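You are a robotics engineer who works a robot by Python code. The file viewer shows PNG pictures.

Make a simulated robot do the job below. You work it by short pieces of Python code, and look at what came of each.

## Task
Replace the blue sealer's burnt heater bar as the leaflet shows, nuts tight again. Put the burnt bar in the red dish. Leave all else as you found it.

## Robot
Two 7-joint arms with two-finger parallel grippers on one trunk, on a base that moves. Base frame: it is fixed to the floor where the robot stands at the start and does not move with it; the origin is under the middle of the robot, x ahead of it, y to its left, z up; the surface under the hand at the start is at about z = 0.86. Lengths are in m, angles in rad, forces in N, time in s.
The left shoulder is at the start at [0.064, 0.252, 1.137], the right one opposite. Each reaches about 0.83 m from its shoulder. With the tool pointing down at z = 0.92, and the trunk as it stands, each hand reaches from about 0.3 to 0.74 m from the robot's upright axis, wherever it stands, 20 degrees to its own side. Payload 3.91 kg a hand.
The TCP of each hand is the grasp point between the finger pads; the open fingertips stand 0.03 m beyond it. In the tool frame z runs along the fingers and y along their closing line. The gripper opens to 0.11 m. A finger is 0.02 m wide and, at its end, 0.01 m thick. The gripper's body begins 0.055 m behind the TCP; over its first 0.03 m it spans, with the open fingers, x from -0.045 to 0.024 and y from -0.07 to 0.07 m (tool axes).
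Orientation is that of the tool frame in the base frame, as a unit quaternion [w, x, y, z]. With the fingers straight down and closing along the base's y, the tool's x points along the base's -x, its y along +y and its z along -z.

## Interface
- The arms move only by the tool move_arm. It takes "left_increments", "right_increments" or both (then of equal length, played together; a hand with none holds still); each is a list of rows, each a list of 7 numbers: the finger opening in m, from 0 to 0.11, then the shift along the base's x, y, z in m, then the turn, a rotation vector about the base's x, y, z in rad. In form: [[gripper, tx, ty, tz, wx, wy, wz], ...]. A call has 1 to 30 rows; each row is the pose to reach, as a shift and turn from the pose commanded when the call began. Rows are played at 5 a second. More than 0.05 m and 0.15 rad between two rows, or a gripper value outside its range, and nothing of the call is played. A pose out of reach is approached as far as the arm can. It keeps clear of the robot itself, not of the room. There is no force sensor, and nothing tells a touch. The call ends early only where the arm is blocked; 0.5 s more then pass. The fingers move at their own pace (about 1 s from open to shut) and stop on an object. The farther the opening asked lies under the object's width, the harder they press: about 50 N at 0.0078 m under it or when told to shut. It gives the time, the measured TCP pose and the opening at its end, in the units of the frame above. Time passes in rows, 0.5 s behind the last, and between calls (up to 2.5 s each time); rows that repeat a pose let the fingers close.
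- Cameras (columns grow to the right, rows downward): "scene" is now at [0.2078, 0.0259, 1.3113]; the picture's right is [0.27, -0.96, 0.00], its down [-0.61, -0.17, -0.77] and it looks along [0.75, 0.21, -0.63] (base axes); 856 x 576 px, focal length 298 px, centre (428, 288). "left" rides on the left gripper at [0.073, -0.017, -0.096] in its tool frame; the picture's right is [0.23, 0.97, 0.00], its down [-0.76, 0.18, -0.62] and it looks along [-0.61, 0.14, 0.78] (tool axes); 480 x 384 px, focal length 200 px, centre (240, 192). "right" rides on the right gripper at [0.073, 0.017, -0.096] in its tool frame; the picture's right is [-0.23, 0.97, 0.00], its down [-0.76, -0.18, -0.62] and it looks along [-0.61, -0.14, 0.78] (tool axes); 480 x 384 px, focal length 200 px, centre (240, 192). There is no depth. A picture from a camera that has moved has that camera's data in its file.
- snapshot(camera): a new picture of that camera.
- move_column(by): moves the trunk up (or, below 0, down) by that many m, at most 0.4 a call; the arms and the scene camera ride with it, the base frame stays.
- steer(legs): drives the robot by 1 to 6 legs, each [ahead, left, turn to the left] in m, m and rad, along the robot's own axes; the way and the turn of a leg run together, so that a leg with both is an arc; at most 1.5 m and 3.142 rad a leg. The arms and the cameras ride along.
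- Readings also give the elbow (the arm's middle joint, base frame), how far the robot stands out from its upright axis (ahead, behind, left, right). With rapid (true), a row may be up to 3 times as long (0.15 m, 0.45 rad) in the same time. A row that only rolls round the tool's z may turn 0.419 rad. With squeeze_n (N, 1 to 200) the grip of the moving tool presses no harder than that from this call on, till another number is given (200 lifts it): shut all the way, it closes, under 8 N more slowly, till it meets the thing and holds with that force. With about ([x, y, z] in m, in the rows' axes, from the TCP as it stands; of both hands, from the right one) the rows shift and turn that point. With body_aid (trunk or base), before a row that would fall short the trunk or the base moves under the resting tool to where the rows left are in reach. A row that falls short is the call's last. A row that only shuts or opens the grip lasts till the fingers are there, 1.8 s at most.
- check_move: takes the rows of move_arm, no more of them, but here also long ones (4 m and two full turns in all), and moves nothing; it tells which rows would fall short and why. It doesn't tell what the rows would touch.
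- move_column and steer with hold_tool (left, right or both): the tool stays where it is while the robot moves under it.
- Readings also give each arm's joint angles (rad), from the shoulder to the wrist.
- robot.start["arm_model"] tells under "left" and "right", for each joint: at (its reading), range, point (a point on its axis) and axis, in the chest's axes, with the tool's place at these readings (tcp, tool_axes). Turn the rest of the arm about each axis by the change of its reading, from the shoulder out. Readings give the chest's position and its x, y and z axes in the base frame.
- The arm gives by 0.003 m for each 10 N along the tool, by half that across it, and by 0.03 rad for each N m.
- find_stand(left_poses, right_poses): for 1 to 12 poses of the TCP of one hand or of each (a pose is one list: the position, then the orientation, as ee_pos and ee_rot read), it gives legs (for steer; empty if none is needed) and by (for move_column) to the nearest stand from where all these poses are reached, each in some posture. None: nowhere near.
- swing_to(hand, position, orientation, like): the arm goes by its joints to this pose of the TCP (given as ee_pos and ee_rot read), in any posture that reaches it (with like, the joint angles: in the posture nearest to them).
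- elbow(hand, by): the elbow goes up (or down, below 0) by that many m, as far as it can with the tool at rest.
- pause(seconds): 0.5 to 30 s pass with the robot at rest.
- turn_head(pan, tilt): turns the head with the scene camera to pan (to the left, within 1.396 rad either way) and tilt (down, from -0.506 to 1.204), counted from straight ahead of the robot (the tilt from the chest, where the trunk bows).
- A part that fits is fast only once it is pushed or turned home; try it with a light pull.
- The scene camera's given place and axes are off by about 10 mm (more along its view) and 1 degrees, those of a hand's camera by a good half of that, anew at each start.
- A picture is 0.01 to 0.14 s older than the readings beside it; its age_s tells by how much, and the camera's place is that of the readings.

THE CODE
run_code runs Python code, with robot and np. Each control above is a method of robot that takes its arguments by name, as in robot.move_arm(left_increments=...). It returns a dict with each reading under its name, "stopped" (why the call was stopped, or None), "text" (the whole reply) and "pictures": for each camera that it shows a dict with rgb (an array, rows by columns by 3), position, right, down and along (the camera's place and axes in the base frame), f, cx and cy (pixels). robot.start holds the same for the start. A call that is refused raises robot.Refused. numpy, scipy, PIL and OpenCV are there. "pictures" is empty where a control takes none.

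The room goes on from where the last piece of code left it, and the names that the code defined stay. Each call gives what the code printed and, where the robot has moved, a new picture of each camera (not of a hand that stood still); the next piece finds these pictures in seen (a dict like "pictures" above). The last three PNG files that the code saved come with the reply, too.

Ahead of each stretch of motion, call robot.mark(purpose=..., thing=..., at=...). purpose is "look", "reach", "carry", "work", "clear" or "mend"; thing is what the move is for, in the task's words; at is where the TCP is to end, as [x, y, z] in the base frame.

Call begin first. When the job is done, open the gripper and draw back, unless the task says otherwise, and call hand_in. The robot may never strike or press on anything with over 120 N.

Request:
begin()

```text
The code runs in /workdir/runs/start0.
clock: 0.0
left_ee_pos: [0.403, 0.294, 1.1175]
left_ee_rot: [0.001, -0.002, 1.0, 0.0]
left_opening: 0.1103
left_joint angles: [0.009, 2.213, 0.759, 2.056, 2.162, -1.471, 0.838]
left_elbow: [0.1771, 0.5061, 1.3237]
right_ee_pos: [0.4216, -0.0989, 1.1667]
right_ee_rot: [0.0, 0.0, 1.0, 0.0]
right_opening: 0.1099
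right_joint angles: [2.26, 0.438, -1.154, 1.792, -1.232, 2.011, -1.667]
right_elbow: [0.3653, -0.3704, 1.2174]
trunk travel left (down, up): [-0.4, 0.114]
robot x, y, heading: [-0.0034, 0.0009, 0.002]
stands out: [0.471, 0.291, 0.586, 0.439]
chest position: [0.0452, 0.0003, 1.1455]
chest axes: [[0.8926, 0.0, -0.4508], [0.0, 1.0, 0.0], [0.4508, 0.0, 0.8926]]
head pan, tilt: [0.269, 0.686]
at 0 s; pictures: scene, right, left
```

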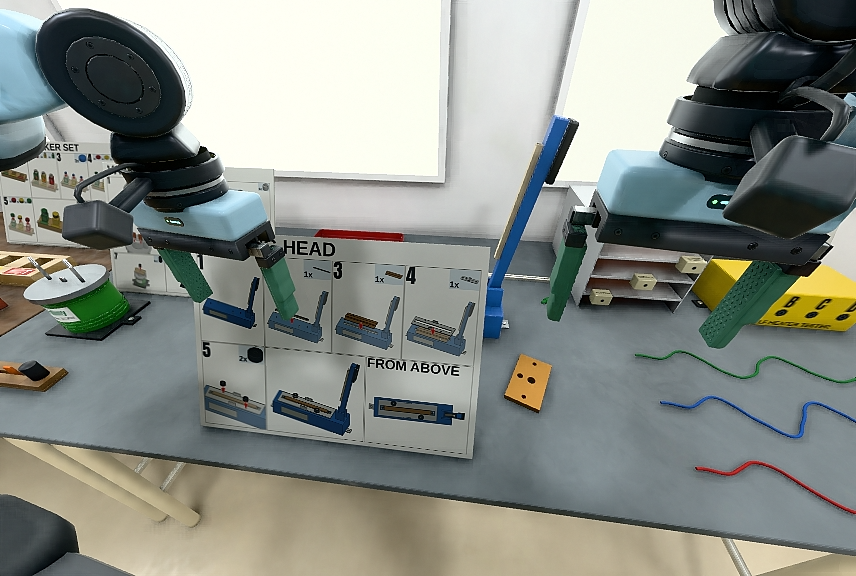

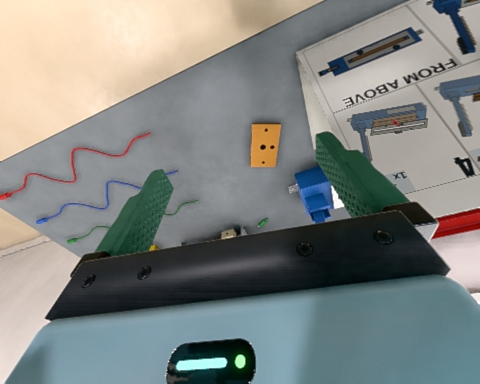

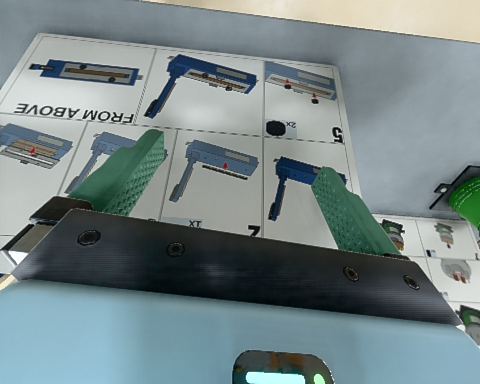

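```python
from PIL import Image
import cv2, os
print(os.getcwd())
S=robot.start
print({k:(v if k not in('pictures','arm_model','text') else '...') for k,v in S.items()})
for c,p in S['pictures'].items():
    print(c,{k:(v if k!='rgb' else v.shape) for k,v in p.items()})
def crop(p,box,s,name,rot=False):
    im=Image.fromarray(p['rgb'] if isinstance(p,dict) else p).crop(box)
    im=im.resize((int(im.width*s),int(im.height*s)),Image.LANCZOS)
    if rot: im=im.rotate(180)
    im.save(name)
crop(S['pictures']['scene'],(180,220,520,470),4,'a.png')
crop(S['pictures']['left'],(0,20,380,260),3.5,'b.png',True)
crop(S['pictures']['right'],(260,0,480,240),4.5,'c.png',True)
print(S['arm_model'])
```

```text
/workdir/runs/start0
{'stopped': None, 'text': '...', 'clock': 0.0, 'left_ee_pos': [0.403, 0.294, 1.1175], 'left_ee_rot': [0.001, -0.002, 1.0, 0.0], 'left_opening': 0.1103, 'left_joint angles': [0.009, 2.213, 0.759, 2.056, 2.162, -1.471, 0.838], 'left_elbow': [0.1771, 0.5061, 1.3237], 'right_ee_pos': [0.4216, -0.0989, 1.1667], 'right_ee_rot': [0.0, 0.0, 1.0, 0.0], 'right_opening': 0.1099, 'right_joint angles': [2.26, 0.438, -1.154, 1.792, -1.232, 2.011, -1.667], 'right_elbow': [0.3653, -0.3704, 1.2174], 'trunk travel left (down, up)': [-0.4, 0.114], 'robot x, y, heading': [-0.0034, 0.0009, 0.002], 'stands out': [0.471, 0.291, 0.586, 0.439], 'chest position': [0.0452, 0.0003, 1.1455], 'chest axes': [[0.8926, 0.0, -0.4508], [0.0, 1.0, 0.0], [0.4508, 0.0, 0.8926]], 'head pan, tilt': [0.269, 0.686], 'pictures': '...', 'arm_model': '...'}
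scene {'position': array([0.2078, 0.0259, 1.3113]), 'right': array([ 0.266, -0.964,  0.   ]), 'down': array([-0.6106, -0.1685, -0.7738]), 'along': array([ 0.746 ,  0.2058, -0.6334]), 'f': 297.9, 'cx': 428.0, 'cy': 288.0, 'age_s': 0.123, 'rgb': (576, 856, 3)}
right {'position': array([ 0.3497, -0.0811,  1.2617]), 'right': array([2.263e-01, 9.741e-01, 9.000e-04]), 'down': array([ 0.7624, -0.1777,  0.6222]), 'along': array([ 0.6063, -0.14  , -0.7829]), 'f': 200.3, 'cx': 240.0, 'cy': 192.0, 'age_s': 0.137, 'rgb': (384, 480, 3)}
left {'position': array([0.3316, 0.2792, 1.2121]), 'right': array([-0.2307,  0.973 , -0.0027]), 'down': array([0.7596, 0.1818, 0.6245]), 'along': array([ 0.6081,  0.142 , -0.781 ]), 'f': 200.3, 'cx': 240.0, 'cy': 192.0, 'age_s': 0.126, 'rgb': (384, 480, 3)}
{'left': {'at': [0.00925, 2.21395, 0.75939, 2.05687, 2.16334, -1.47166, 0.83811], 'range': [[-1.15192, 2.96706], [-0.40143, 2.56563], [-2.56563, 2.56563], [0.03491, 2.51327], [-2.86234, 2.86234], [-2.00713, 2.00713], [-3.00197, 3.00197]], 'point': [[0.02, 0.182, 0.0], [0.02, 0.252, 0.0], [0.0195, 0.3319, 0.0599], [0.0398, 0.5059, 0.2163], [0.1126, 0.4487, 0.2609], [0.2461, 0.2944, 0.3054], [0.271, 0.2944, 0.2563]], 'axis': [[0.0, -1.0, 0.0], [1.0, 0.0, 0.0092], [0.0055, -0.8002, -0.5997], [0.6937, 0.435, -0.5741], [-0.6394, 0.7388, -0.2129], [-0.6624, -0.6699, -0.3354], [-0.4518, 0.0001, 0.8921]], 'slides': [False, False, False, False, False, False, False], 'tcp': [0.332, 0.2944, 0.1359], 'tool_axes': [[-0.8921, -0.0014, -0.4518], [-0.0012, 1.0, -0.0007], [0.4518, -0.0001, -0.8921]]}, 'right': {'at': [2.2609, 0.43808, -1.15314, 1.79333, -1.23168, 2.00992, -1.66644], 'range': [[-1.15192, 2.96706], [-0.40143, 2.56563], [-2.56563, 2.56563], [0.03491, 2.51327], [-2.86234, 2.86234], [-2.00713, 2.00713],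 [-3.00197, 3.00197]], 'point': [[0.02, -0.182, 0.0], [0.02, -0.252, 0.0], [0.0897, -0.2944, 0.0576], [0.2536, -0.3683, 0.2087], [0.2631, -0.2867, 0.2704], [0.2392, -0.0985, 0.3579], [0.264, -0.0985, 0.3088]], 'axis': [[0.0, -1.0, 0.0], [0.6367, 0.0, -0.7711], [0.6983, -0.4242, 0.5765], [-0.7146, -0.3674, 0.5953], [-0.1144, 0.9009, 0.4187], [-0.8885, 0.0957, -0.4487], [0.4508, 0.0001, -0.8926]], 'slides': [False, False, False, False, False, False, False], 'tcp': [0.3248, -0.0985, 0.1883], 'tool_axes': [[-0.8926, 0.0001, -0.4508], [0.0001, 1.0, 0.0002], [0.4508, 0.0001, -0.8926]]}}
at 0 s; pictures: a.png, b.png, c.png
```

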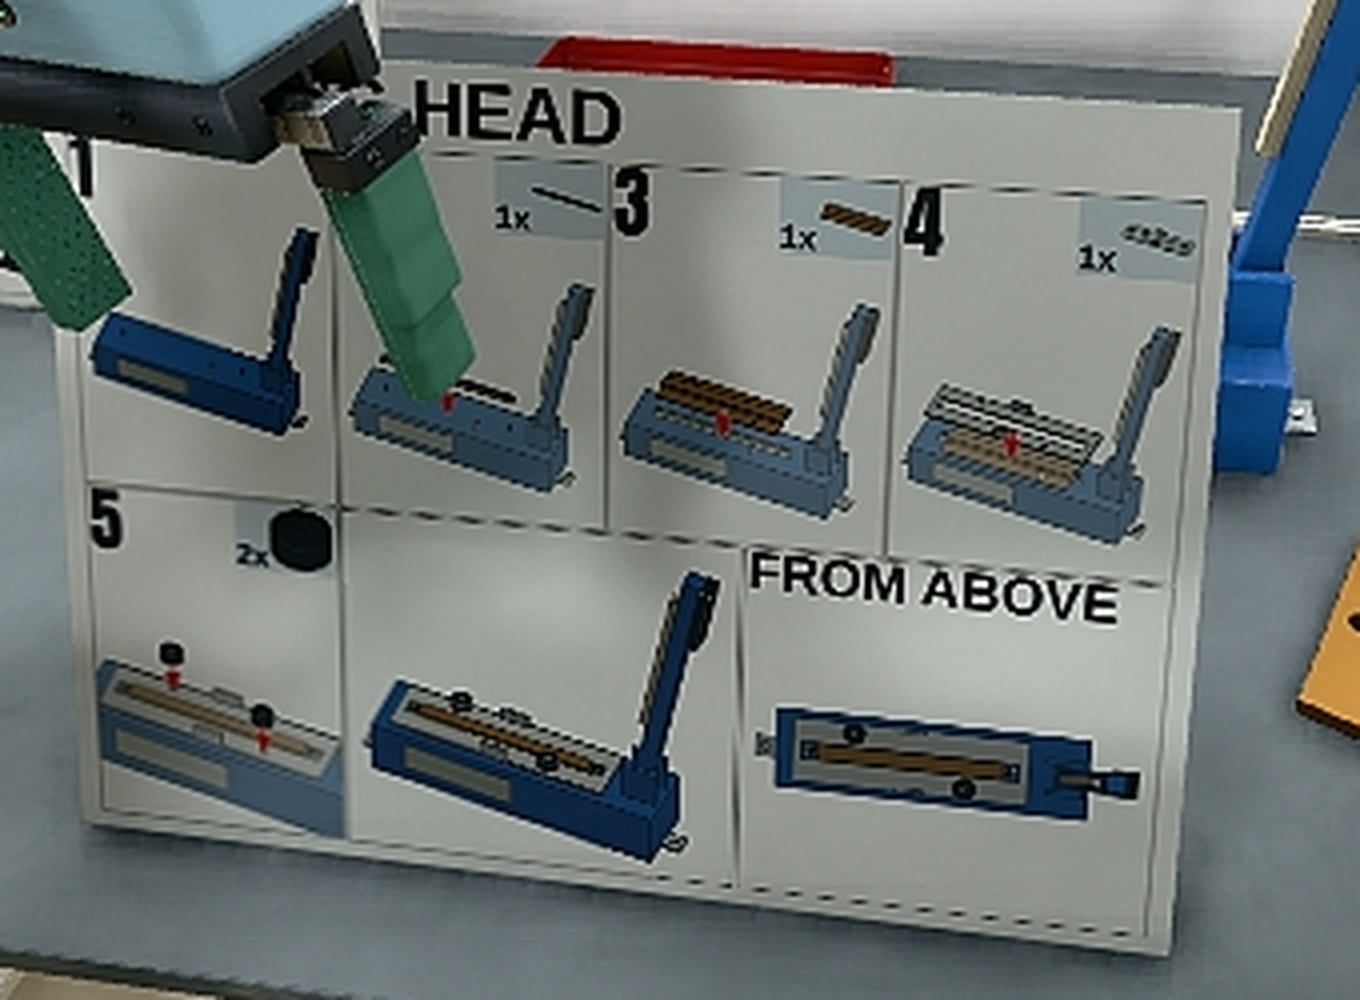

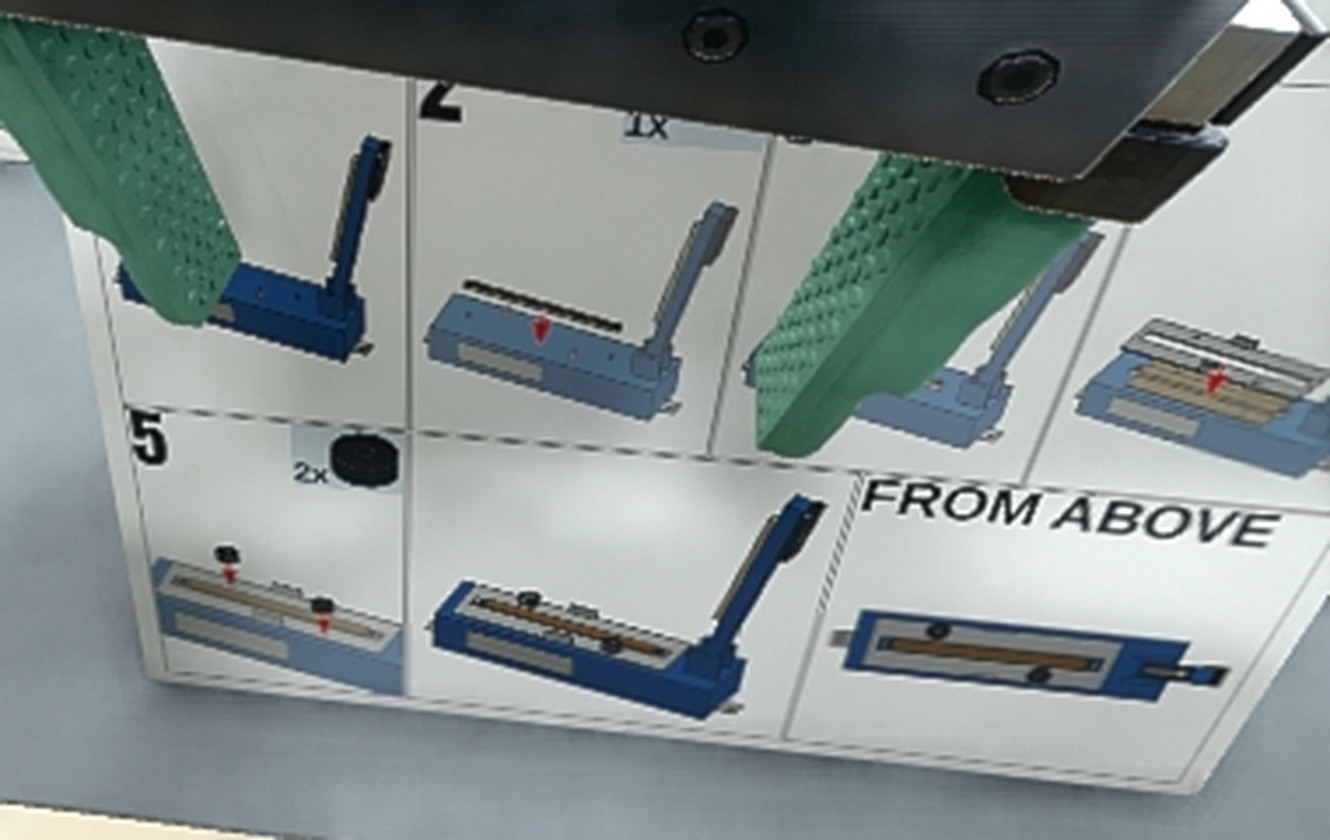

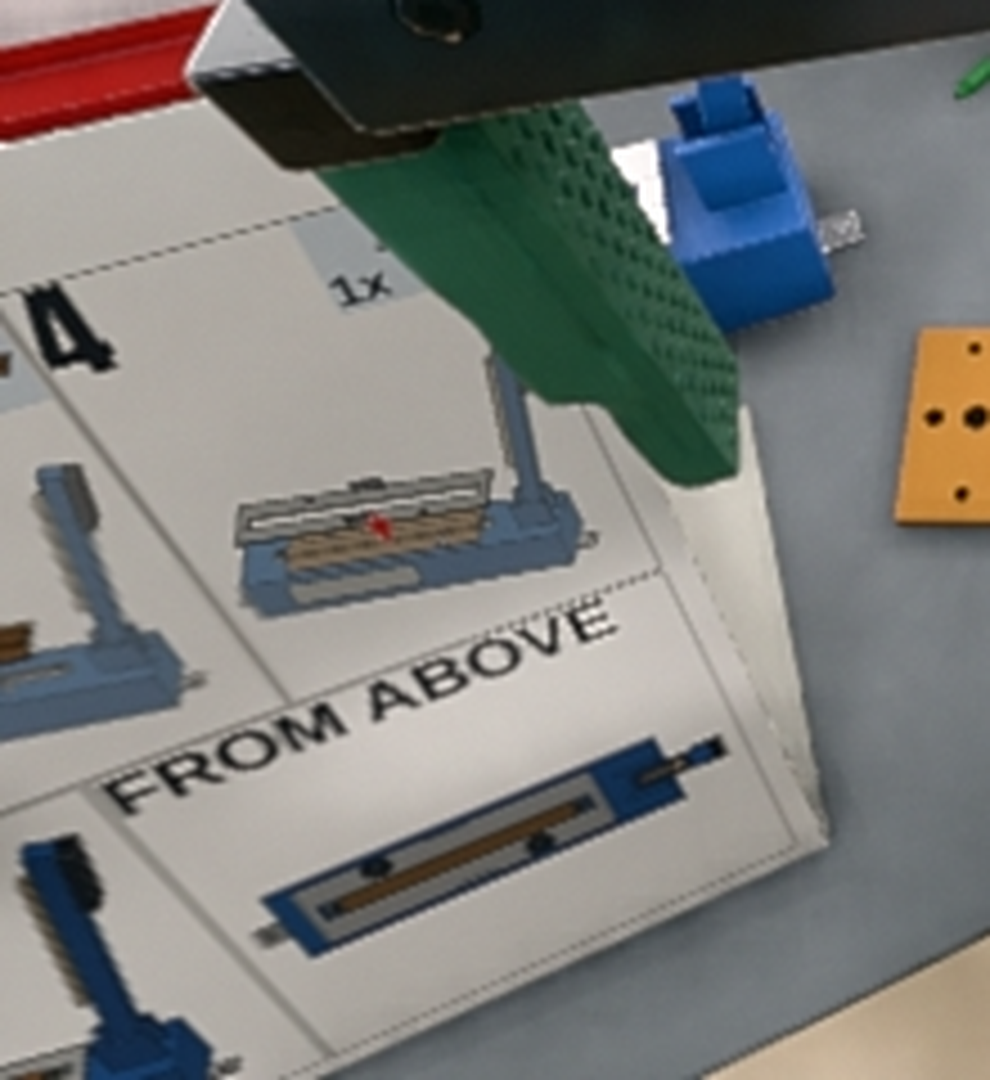

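```python
from scipy.spatial.transform import Rotation as R
np.set_printoptions(precision=4,suppress=True,linewidth=150)
def ray(p,u,v):
    d=np.array(p['along'])+np.array(p['right'])*(u-p['cx'])/p['f']+np.array(p['down'])*(v-p['cy'])/p['f']
    return np.array(p['position']),d/np.linalg.norm(d)
def onz(p,u,v,z):
    o,d=ray(p,u,v); return o+d*(z-o[2])/d[2]
def proj(p,X):
    d=np.array(X)-np.array(p['position']); w=d@np.array(p['along'])
    return np.stack([p['cx']+p['f']*(d@np.array(p['right']))/w,p['cy']+p['f']*(d@np.array(p['down']))/w],-1)
def tri(*obs):
    A=np.zeros((3,3));b=np.zeros(3)
    for p,u,v in obs:
        o,d=ray(p,u,v);M=np.eye(3)-np.outer(d,d);A+=M;b+=M@o
    X=np.linalg.solve(A,b)
    return X,[np.round(proj(p,X)-[u,v],1) for p,u,v in obs]
P=S['pictures'];sc=P['scene'];l=P['left'];r=P['right']
print('leaflet BR',tri((sc,472,459),(r,296,52.5),(l,38,33)))
print('leaflet BL',tri((sc,201,426),(l,338,66)))
print('orange',tri((sc,531,380),(r,263,147)))
print('tab',tri((sc,505,324),(r,293,189)))
for n,uv in dict(BL=(201,426),BR=(472,459),edge1=(0,434),edge2=(856,555),sealerR=(500,338),back1=(540,242),tab=(505,324)).items(): print(n,onz(sc,*uv,0.86))
o,d=ray(sc,490,247)
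for t in np.arange(0.35,0.55,0.03): print(o+d*t)
o,d=ray(sc,566,118)
for t in np.arange(0.4,0.7,0.05): print(o+d*t)
crop(sc,(470,100,720,420),3.5,'a.png')
crop(sc,(0,130,290,420),3.5,'b.png')
```

```text
leaflet BR (array([0.3954, 0.0072, 0.8555]), [array([ 3.6, -1.8]), array([ 1.7, -0.9]), array([ 1.9, -1.8])])
leaflet BL (array([0.3359, 0.4445, 0.8286]), [array([ 1.2, -0.6]), array([ 1. , -0.9])])
orange (array([ 0.5685, -0.0748,  0.8255]), [array([0.4, 0.5]), array([0.4, 0.3])])
tab (array([ 0.7106, -0.0158,  0.8214]), [array([-0.4, -1.2]), array([-0.7, -0.8])])
BL [0.3263 0.4183 0.86  ]
BR [0.3899 0.012  0.86  ]
edge1 [0.2366 0.6981 0.86  ]
edge2 [ 0.4054 -0.4265  0.86  ]
sealerR [ 0.6263 -0.0069  0.86  ]
back1 [ 1.0335 -0.0888  0.86  ]
tab [ 0.6678 -0.0137  0.86  ]
[0.5085 0.0355 1.1324]
[0.5342 0.0364 1.117 ]
[0.56   0.0372 1.1017]
[0.5858 0.038  1.0864]
[0.6115 0.0388 1.071 ]
[0.6373 0.0397 1.0557]
[0.6631 0.0405 1.0404]
[ 0.6002 -0.0207  1.2495]
[ 0.6493 -0.0265  1.2418]
[ 0.6983 -0.0324  1.234 ]
[ 0.7474 -0.0382  1.2263]
[ 0.7965 -0.044   1.2186]
[ 0.8455 -0.0498  1.2108]
at 0 s; pictures: a.png, b.png
```

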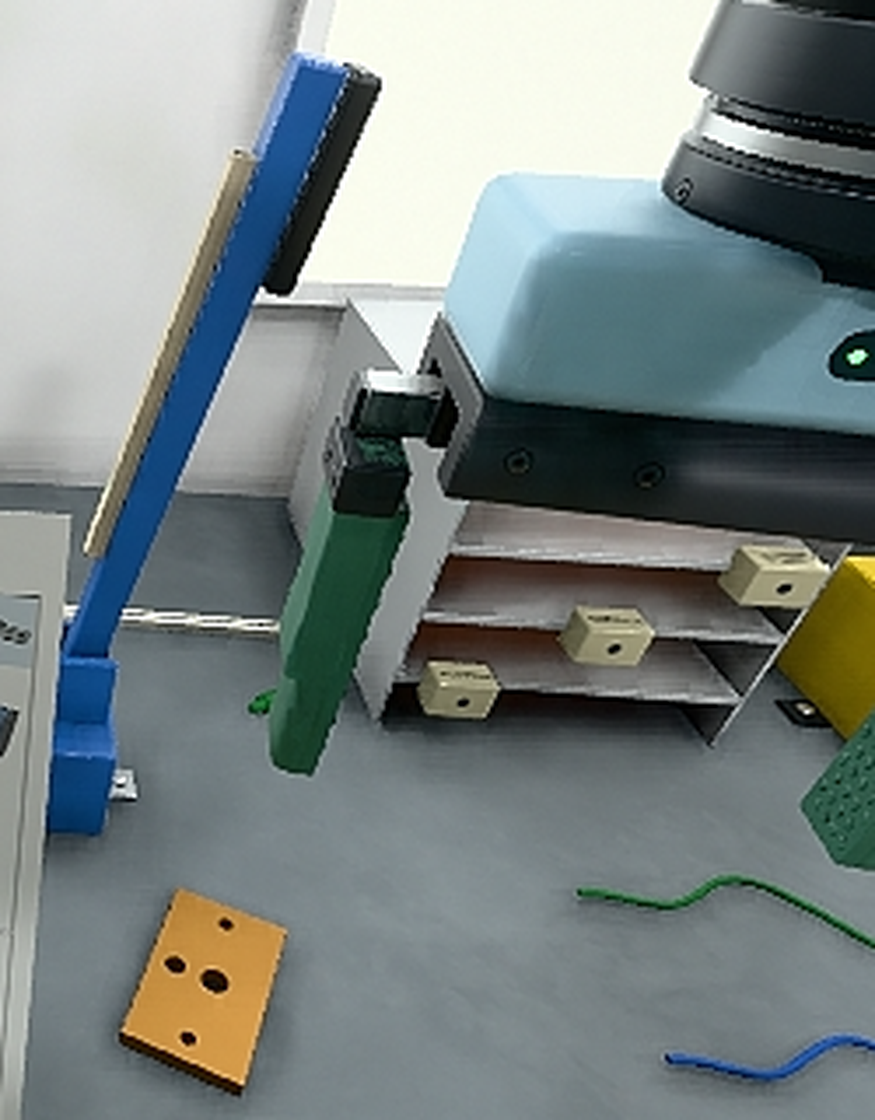

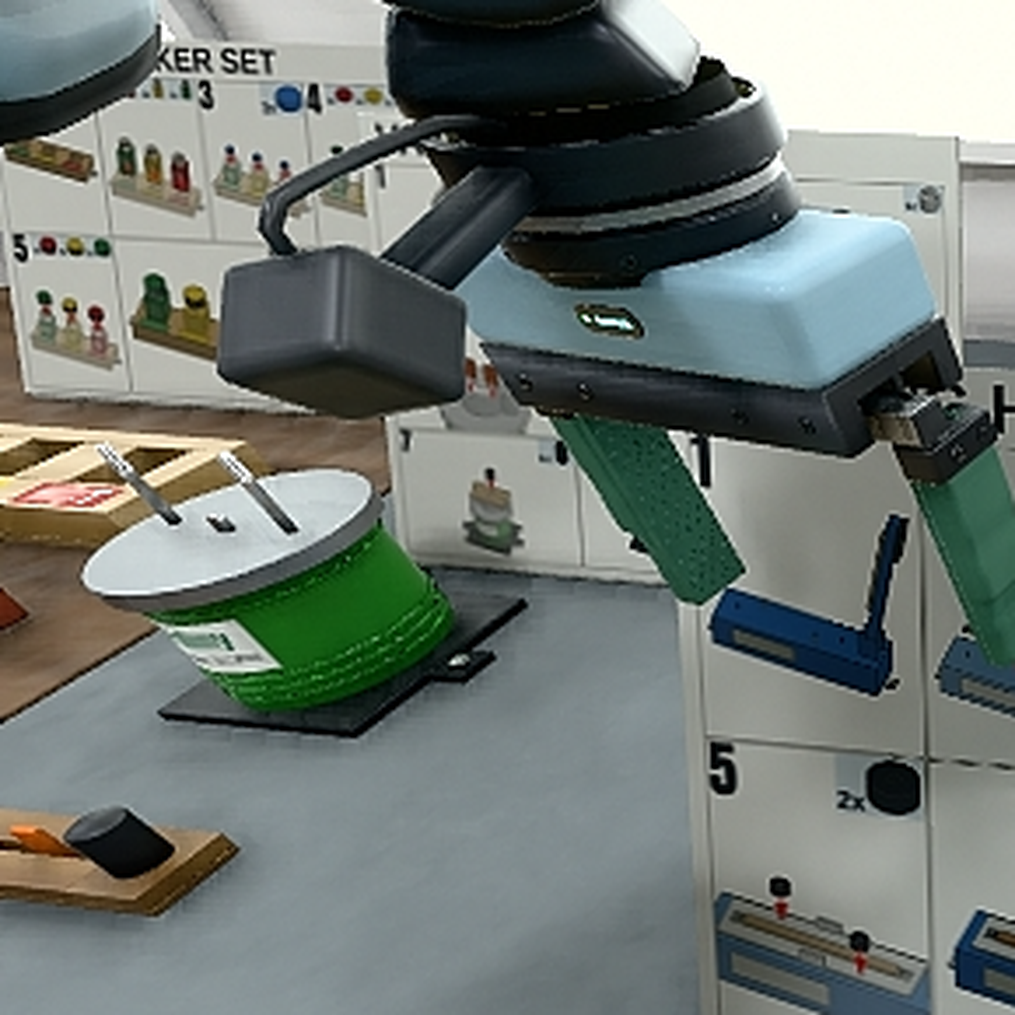

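```python
def st(o):
    for k in ['clock','stopped','left_ee_pos','left_ee_rot','left_opening','left_joint angles','left_elbow','right_ee_pos','right_ee_rot','right_opening','right_joint angles','right_elbow','trunk travel left (down, up)','robot x, y, heading','stands out','chest position','chest axes','head pan, tilt']:
        if k in o: print(k,o[k])
robot.mark(purpose='look',thing='blue sealer behind the leaflet',at=[0.403,0.294,1.23])
o=robot.move_column(by=0.114)
st(o)
```

```text
clock 2.0
stopped None
left_ee_pos [0.4056, 0.2937, 1.2289]
left_ee_rot [0.001, -0.001, 1.0, 0.001]
left_opening 0.1103
left_joint angles [-0.37, 2.419, 0.599, 1.85, 2.257, -1.321, 0.654]
left_elbow [0.1522, 0.4562, 1.4767]
right_ee_pos [0.4247, -0.0978, 1.279]
right_ee_rot [0.0, 0.0, 1.0, 0.0]
right_opening 0.1099
right_joint angles [1.899, 0.394, -1.203, 1.585, -1.356, 2.005, -1.868]
right_elbow [0.3163, -0.3527, 1.3348]
trunk travel left (down, up) [-0.514, 0.0]
robot x, y, heading [-0.0033, 0.0009, 0.002]
stands out [0.47, 0.28, 0.541, 0.428]
chest position [-0.0145, -0.0002, 1.2614]
chest axes [[0.992, -0.0001, -0.1261], [0.0001, 1.0, -0.0001], [0.1261, 0.0001, 0.992]]
head pan, tilt [0.269, 0.686]
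at 2 s; pictures: scene, right, left
```

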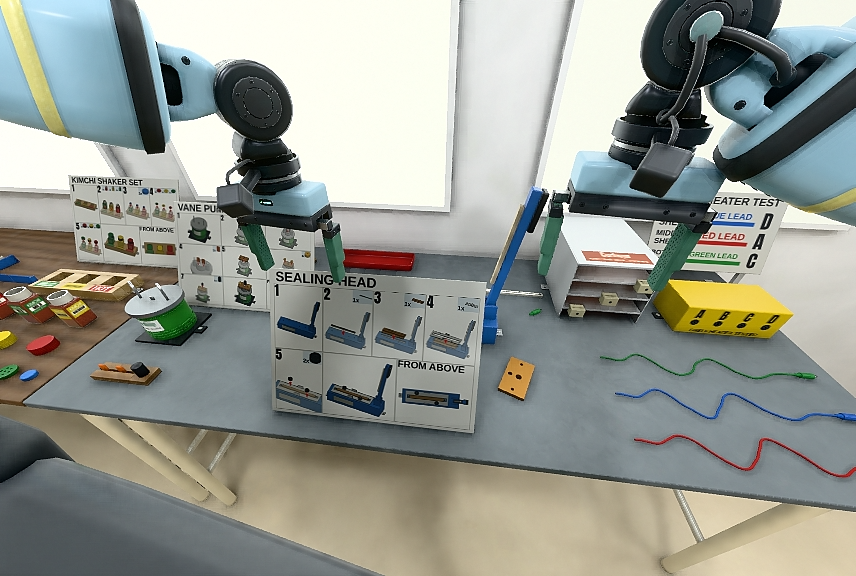

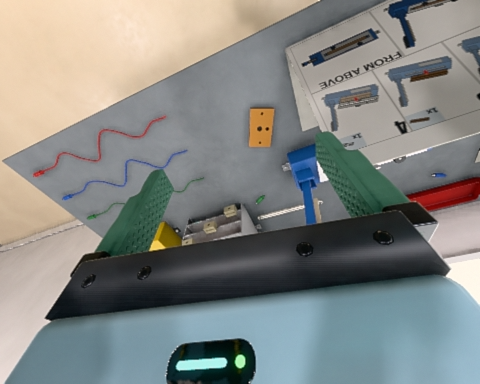

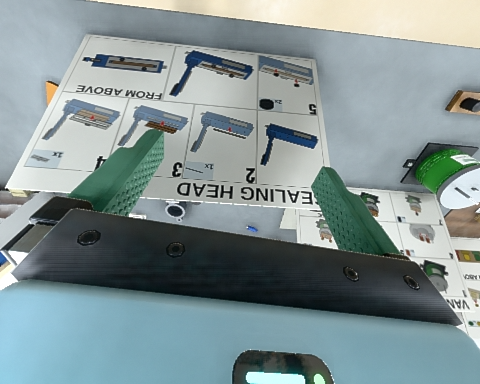

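```python
P2=dict(seen); sc2=P2['scene'];l2=P2['left'];r2=P2['right']
print(sc2['position'],sc2['along'])
crop(sc2,(250,230,570,450),4.5,'a.png')
crop(r2,(240,0,480,240),5,'b.png',True)
crop(l2,(0,20,400,260),3.5,'c.png',True)
print('BR',tri((sc,472,459),(sc2,474,433),(r,296,52.5),(r2,286,48),(l,38,33),(l2,86,35)))
print('BL',tri((sc,201,426),(sc2,272,409),(l,338,66),(l2,314,58)))
print('TR',tri((sc,490,247),(sc2,486,282),(l2,6,188)))
print('TL',tri((sc2,271,269),(l2,345,210)))
print('orange',tri((sc,531,380),(r,263,147),(sc2,518,377),(r2,261,128)))
print('tab',tri((sc,505,324),(r,293,189),(sc2,499,331),(r2,285,167)))
print('levertop',tri((sc,564,116),(sc2,538,188)))
```

```text
[0.1056 0.0259 1.4437] [ 0.7449  0.2056 -0.6348]
BR (array([0.3964, 0.0074, 0.8551]), [array([ 3.5, -2.4]), array([ 2.4, -2.8]), array([ 1.8, -0.2]), array([-0.2, -1. ]), array([ 2.5, -0.8]), array([ 2. , -3.7])])
BL (array([0.3367, 0.44  , 0.8323]), [array([ 2.8, -1.5]), array([ 0.2, -0.4]), array([-0.9, -0.7]), array([ 2.5, -1.6])])
TR (array([0.5374, 0.0358, 1.1213]), [array([ 1.2, -4.2]), array([ 1.4, -3.5]), array([ 6.3, -8.7])])
TL (array([0.5774, 0.5634, 1.0126]), [array([-2. ,  0.3]), array([-2.2,  0.6])])
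orange (array([ 0.5685, -0.0732,  0.8234]), [array([-0.7,  0.9]), array([ 1. , -0.3]), array([ 0.7, -0.8]), array([-0.7,  0.2])])
tab (array([ 0.7173, -0.0156,  0.8128]), [array([-0.9, -0.6]), array([-1.1, -0.8]), array([ 0.3, -0.8]), array([ 0.2, -0.2])])
levertop (array([ 0.6736, -0.0257,  1.2401]), [array([-0.6, -0.1]), array([0.4, 0.1])])
at 2 s; pictures: a.png, b.png, c.png
```

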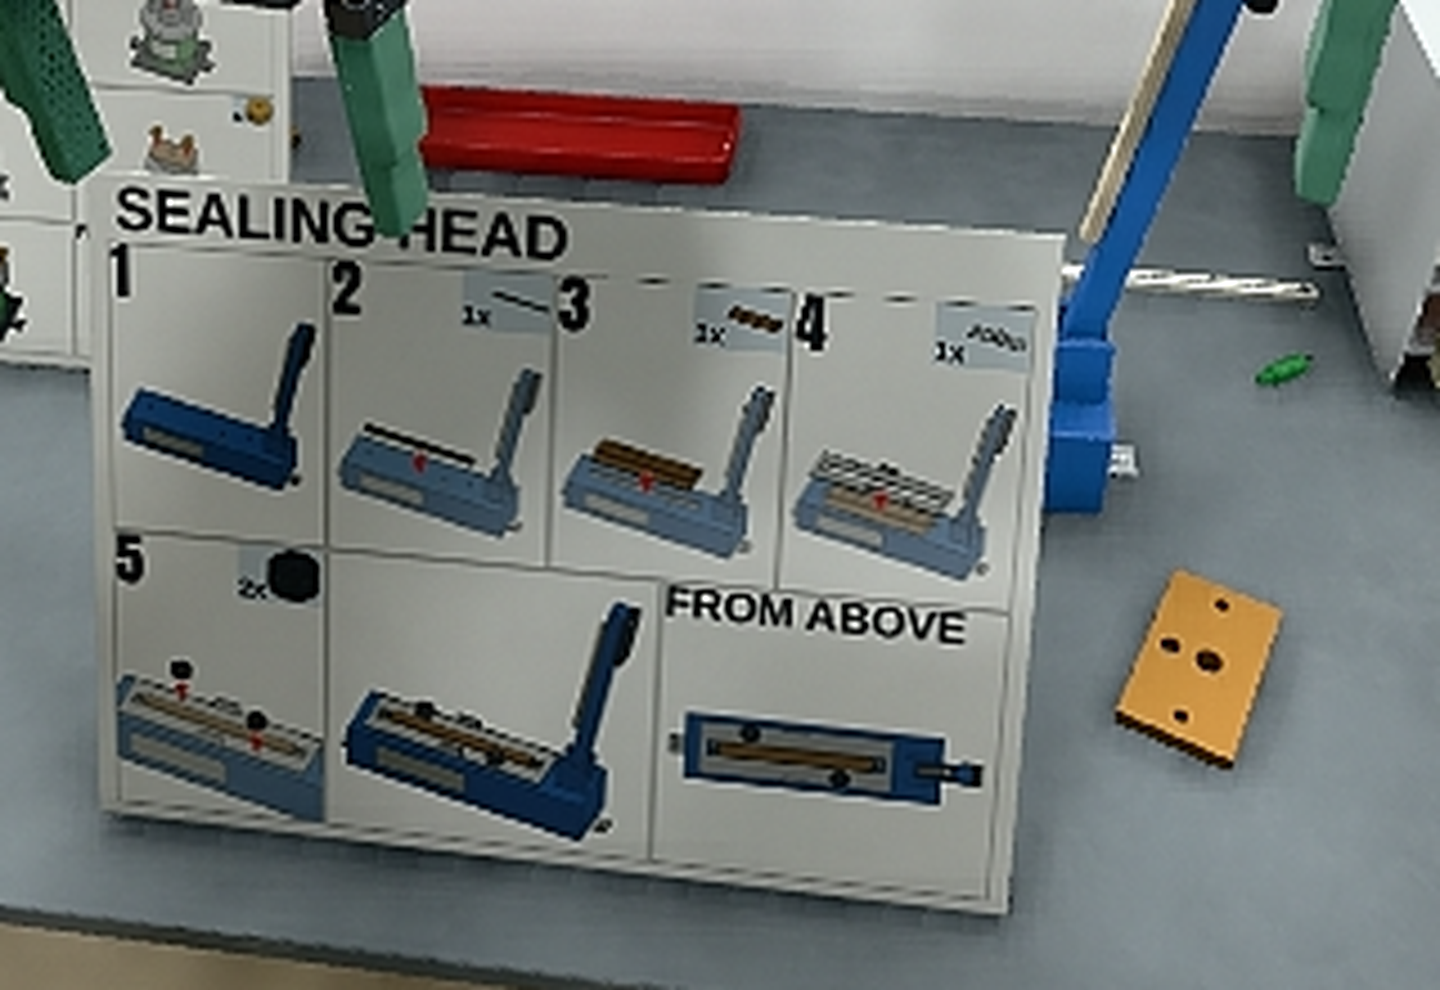

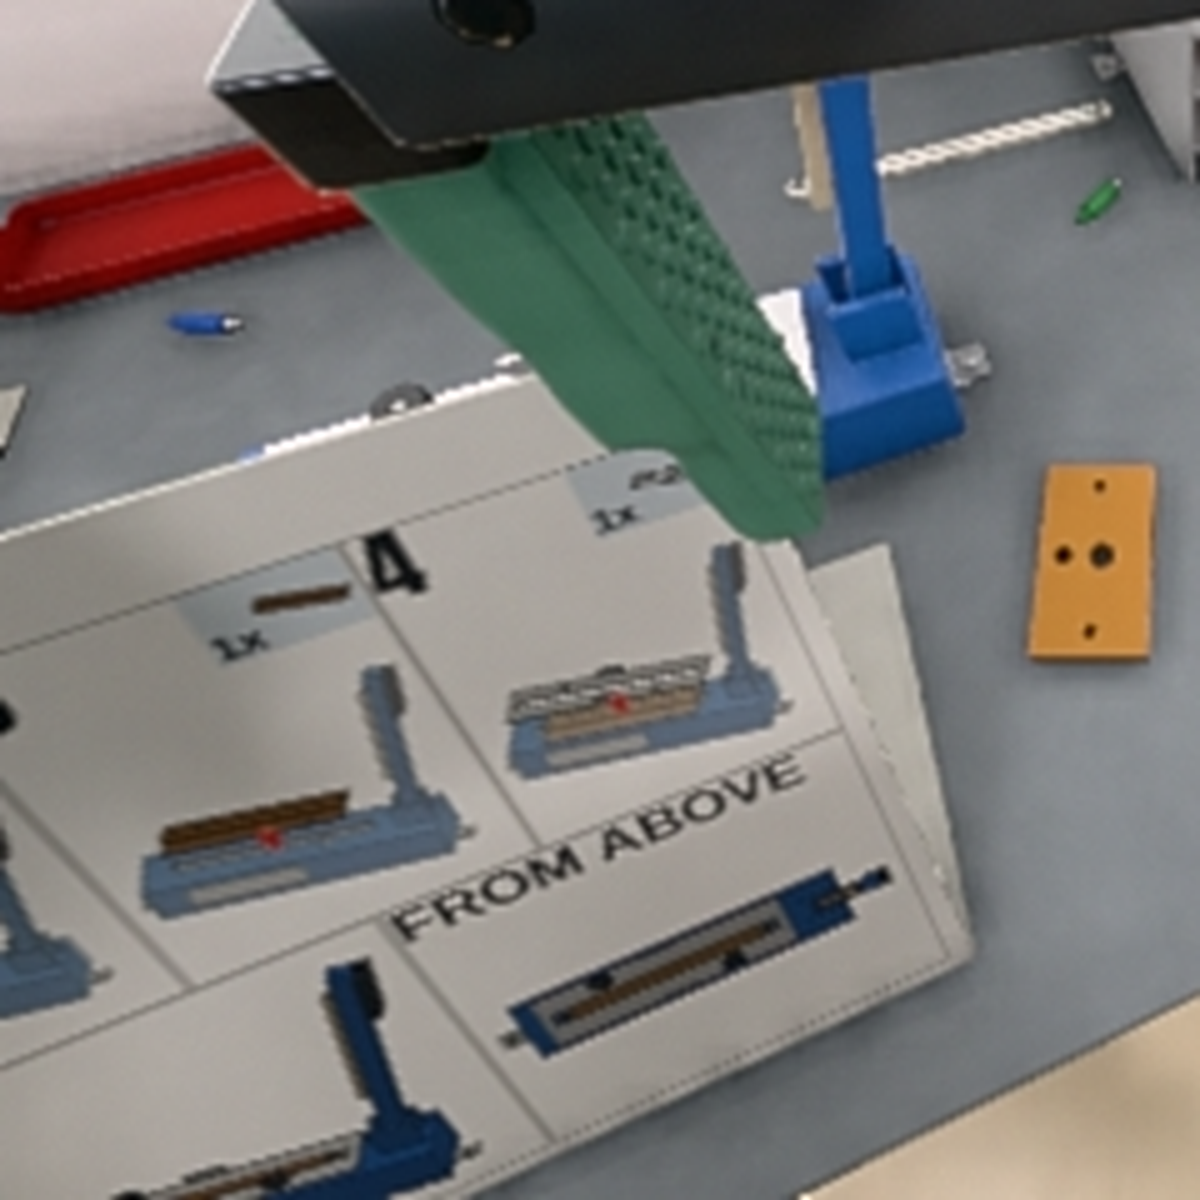

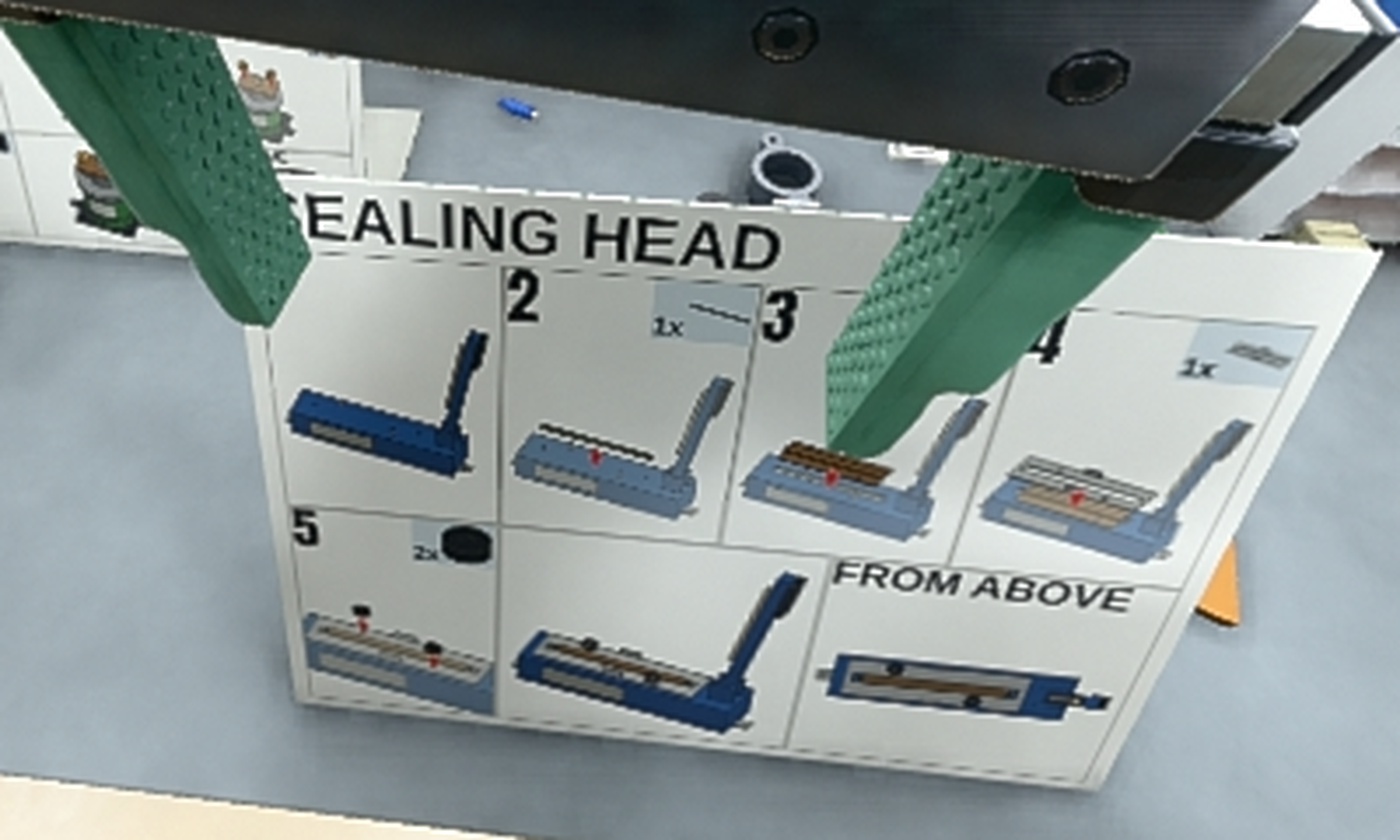

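```python
robot.mark(purpose='look',thing='room for the base at the table',at=[0.4056,0.2937,1.2289])
o=robot.turn_head(pan=0.2,tilt=1.15)
st(o); print(o['pictures'].keys())
```

```text
clock 3.3
stopped None
left_ee_pos [0.4034, 0.2936, 1.2312]
left_ee_rot [0.001, -0.001, 1.0, 0.001]
left_opening 0.1103
left_joint angles [-0.372, 2.419, 0.599, 1.85, 2.257, -1.323, 0.653]
left_elbow [0.1522, 0.4562, 1.4767]
right_ee_pos [0.4214, -0.0982, 1.2815]
right_ee_rot [0.0, 0.001, 1.0, 0.001]
right_opening 0.1099
right_joint angles [1.901, 0.394, -1.203, 1.585, -1.354, 2.007, -1.866]
right_elbow [0.3113, -0.3545, 1.3361]
trunk travel left (down, up) [-0.514, 0.0]
robot x, y, heading [-0.0034, 0.0009, 0.002]
stands out [0.467, 0.28, 0.54, 0.428]
chest position [-0.0159, 0.0002, 1.2619]
chest axes [[0.9923, 0.0, -0.1235], [0.0, 1.0, 0.0], [0.1235, 0.0, 0.9923]]
head pan, tilt [0.199, 1.152]
dict_keys([])
at 3 s; pictures: scene
```

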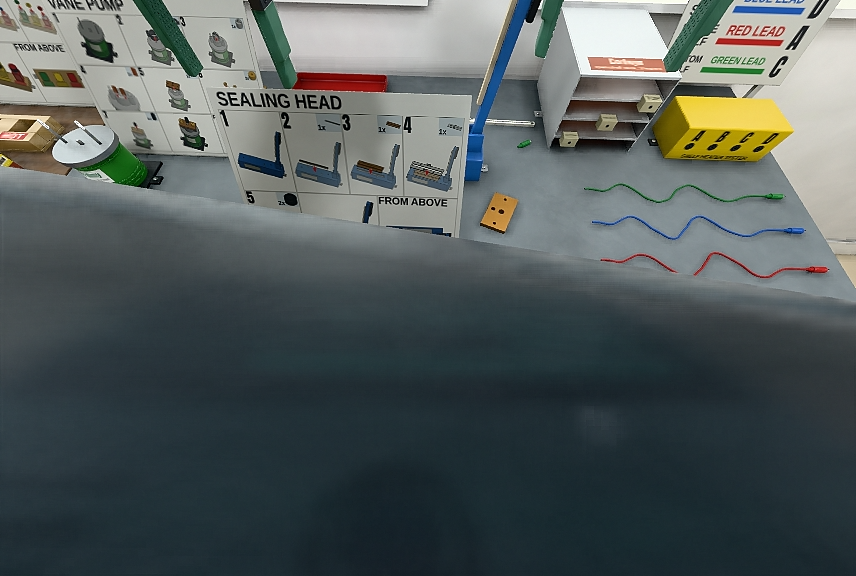

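```python
sc3=seen['scene'];print(sc3['position'])
for z in (0.83,0.86):
    print(z,[onz(sc2,*uv,z) for uv in [(22,401),(856,507)]],'dish',onz(sc2,413,253,z+.03),onz(sc2,410,266,z+.03),'bar',onz(sc2,543,295,z),onz(r2,259,218,z),onz(r2,323,201,z))
def qdown(yaw,tilt=0):
    r_=R.from_euler('z',yaw)*R.from_euler('y',-tilt)*R.from_quat([0,1,0,0])
    x,y,z,w=r_.as_quat();return [w,x,y,z]
for ps in ([[0.65,0.2,0.95]],[[0.95,0.35,0.92]],[[0.65,0.2,0.95],[0.95,0.35,0.92]],[[1.1,0.35,0.92]]):
    o=robot.find_stand(left_poses=[p+qdown(0.15) for p in ps]); print(o['text'])
```

```text
[0.0737 0.013  1.4055]
0.83 [array([0.2052, 0.989 , 0.83  ]), array([ 0.4508, -0.6388,  0.83  ])] dish [0.9676 0.3198 0.86  ] [0.8877 0.3051 0.86  ] bar [ 0.8885 -0.1343  0.83  ] [ 0.9142 -0.1371  0.83  ] [0.8805 0.1017 0.83  ]
0.86 [array([0.2003, 0.9419, 0.86  ]), array([ 0.4339, -0.6063,  0.86  ])] dish [0.9233 0.3047 0.89  ] [0.8475 0.2907 0.89  ] bar [ 0.8502 -0.1265  0.86  ] [ 0.8832 -0.134   0.86  ] [0.8514 0.0917 0.86  ]
legs: [[0.15, 0.0, 0.0]]
by: 0.0
legs: [[0.225, 0.075, 0.0], [0.0, 0.0, -0.262]]
by: -0.1
legs: [[0.225, 0.075, 0.0], [0.0, 0.0, -0.262]]
by: -0.1
legs: None
by: None
at 3 s; pictures: scene
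```

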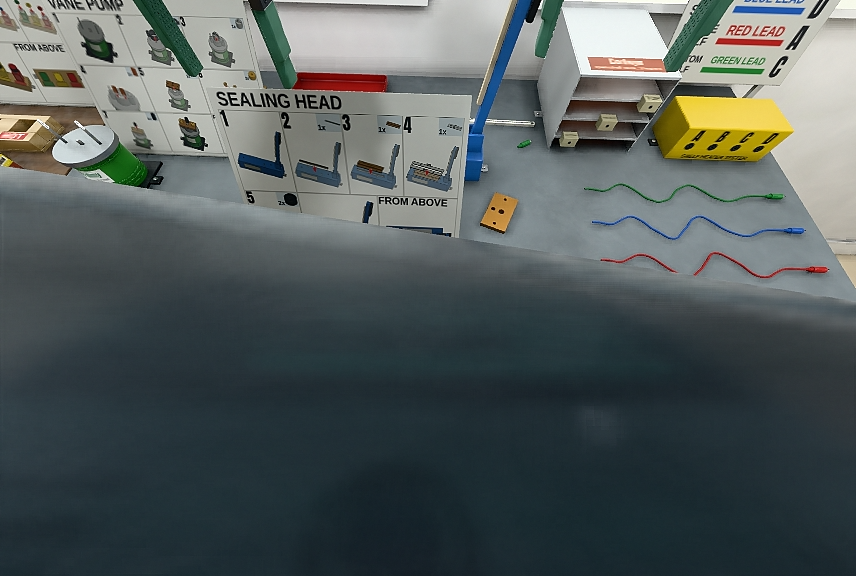

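```python
for p in ([0.98,0.35,0.92],[1.01,0.35,0.92],[1.04,0.35,0.92],[0.98,0.1,0.92],[1.02,0.1,0.92],[-1.1,0.35,0.92],[-1.5,0.35,0.92],[0.0,1.3,0.92],[0.9,0.3,0.9],[0.88,0.0,0.88]):
    o=robot.find_stand(left_poses=[p+qdown(0.15 if p[0]>0 else 3)]); print(p,o['text'].replace('\n',' '))
```

```text
[0.98, 0.35, 0.92] legs: None by: None
[1.01, 0.35, 0.92] legs: None by: None
[1.04, 0.35, 0.92] legs: None by: None
[0.98, 0.1, 0.92] legs: [[0.225, -0.15, 0.0], [0.0, 0.0, -0.524]] by: -0.1
[1.02, 0.1, 0.92] legs: [[0.225, -0.15, 0.0], [0.0, 0.0, -1.047]] by: 0.0
[-1.1, 0.35, 0.92] legs: [[-0.675, 0.0, 0.0]] by: 0.0
[-1.5, 0.35, 0.92] legs: [[-0.9, 0.075, 0.0], [0.0, 0.0, 0.524]] by: 0.0
[0.0, 1.3, 0.92] legs: [[0.0, 0.6, 0.0]] by: 0.0
[0.9, 0.3, 0.9] legs: [[0.15, 0.075, 0.0], [0.0, 0.0, -1.047]] by: -0.1
[0.88, 0.0, 0.88] legs: [[0.225, -0.225, 0.0], [0.0, 0.0, -0.262]] by: -0.2
at 3 s; pictures: scene
```

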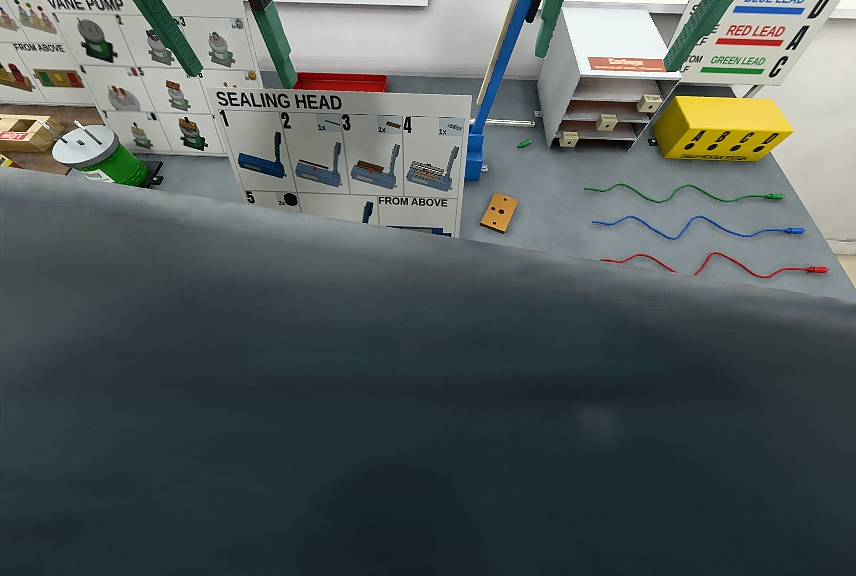

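```python
robot.mark(purpose='reach',thing='blue sealer',at=[0.59,0.41,1.23])
robot.turn_head(pan=0.1,tilt=0.72)
o=robot.steer(legs=[[0.19,0.12,0.0]])
st(o); print(o['text'])
```

```text
clock 6.9
stopped None
left_ee_pos [0.5937, 0.4166, 1.2306]
left_ee_rot [0.002, -0.001, 1.0, 0.001]
left_opening 0.1103
left_joint angles [-0.37, 2.419, 0.599, 1.852, 2.258, -1.323, 0.653]
left_elbow [0.3422, 0.581, 1.4763]
right_ee_pos [0.6121, 0.0222, 1.2823]
right_ee_rot [0.001, 0.001, 1.0, 0.001]
right_opening 0.1099
right_joint angles [1.901, 0.394, -1.201, 1.585, -1.354, 2.007, -1.866]
right_elbow [0.5006, -0.2323, 1.3327]
trunk travel left (down, up) [-0.513, 0.001]
robot x, y, heading [0.1902, 0.1223, 0.001]
stands out [0.466, 0.28, 0.54, 0.429]
chest position [0.1743, 0.1225, 1.2625]
chest axes [[0.9924, 0.0, -0.1229], [0.0, 1.0, 0.0002], [0.1229, -0.0002, 0.9924]]
head pan, tilt [0.101, 0.723]
clock: 6.9
left_ee_pos: [0.5937, 0.4166, 1.2306]
left_ee_rot: [0.002, -0.001, 1.0, 0.001]
left_opening: 0.1103
left_joint angles: [-0.37, 2.419, 0.599, 1.852, 2.258, -1.323, 0.653]
left_elbow: [0.3422, 0.581, 1.4763]
right_ee_pos: [0.6121, 0.0222, 1.2823]
right_ee_rot: [0.001, 0.001, 1.0, 0.001]
right_opening: 0.1099
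right_joint angles: [1.901, 0.394, -1.201, 1.585, -1.354, 2.007, -1.866]
right_elbow: [0.5006, -0.2323, 1.3327]
trunk travel left (down, up): [-0.513, 0.001]
robot x, y, heading: [0.1902, 0.1223, 0.001]
stands out: [0.466, 0.28, 0.54, 0.429]
chest position: [0.1743, 0.1225, 1.2625]
chest axes: [[0.9924, 0.0, -0.1229], [0.0, 1.0, 0.0002], [0.1229, -0.0002, 0.9924]]
head pan, tilt: [0.101, 0.723]
at 7 s; pictures: scene, right, left
```

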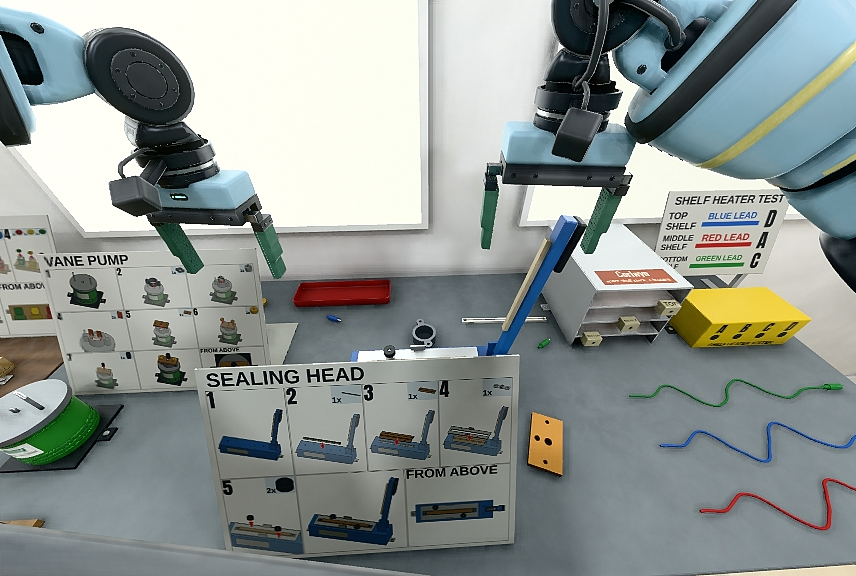

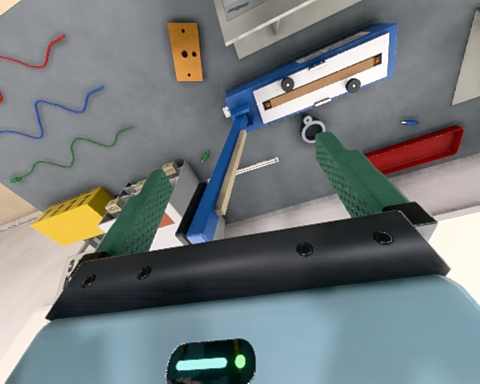

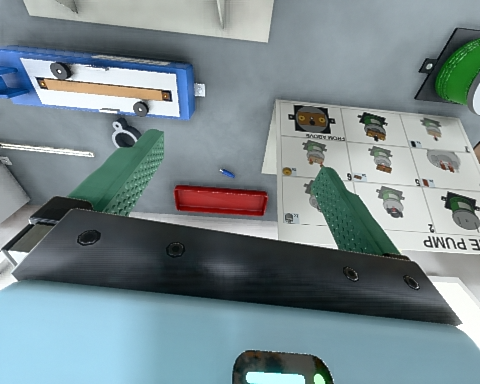

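```python
P4=dict(seen); sc4=P4['scene'];l4=P4['left'];r4=P4['right']
crop(r4,(200,0,420,190),6,'a.png',True)
crop(l4,(0,20,280,230),5,'b.png',True)
crop(sc4,(270,260,590,390),4.5,'c.png')
```

```text
at 7 s; pictures: a.png, b.png, c.png
```

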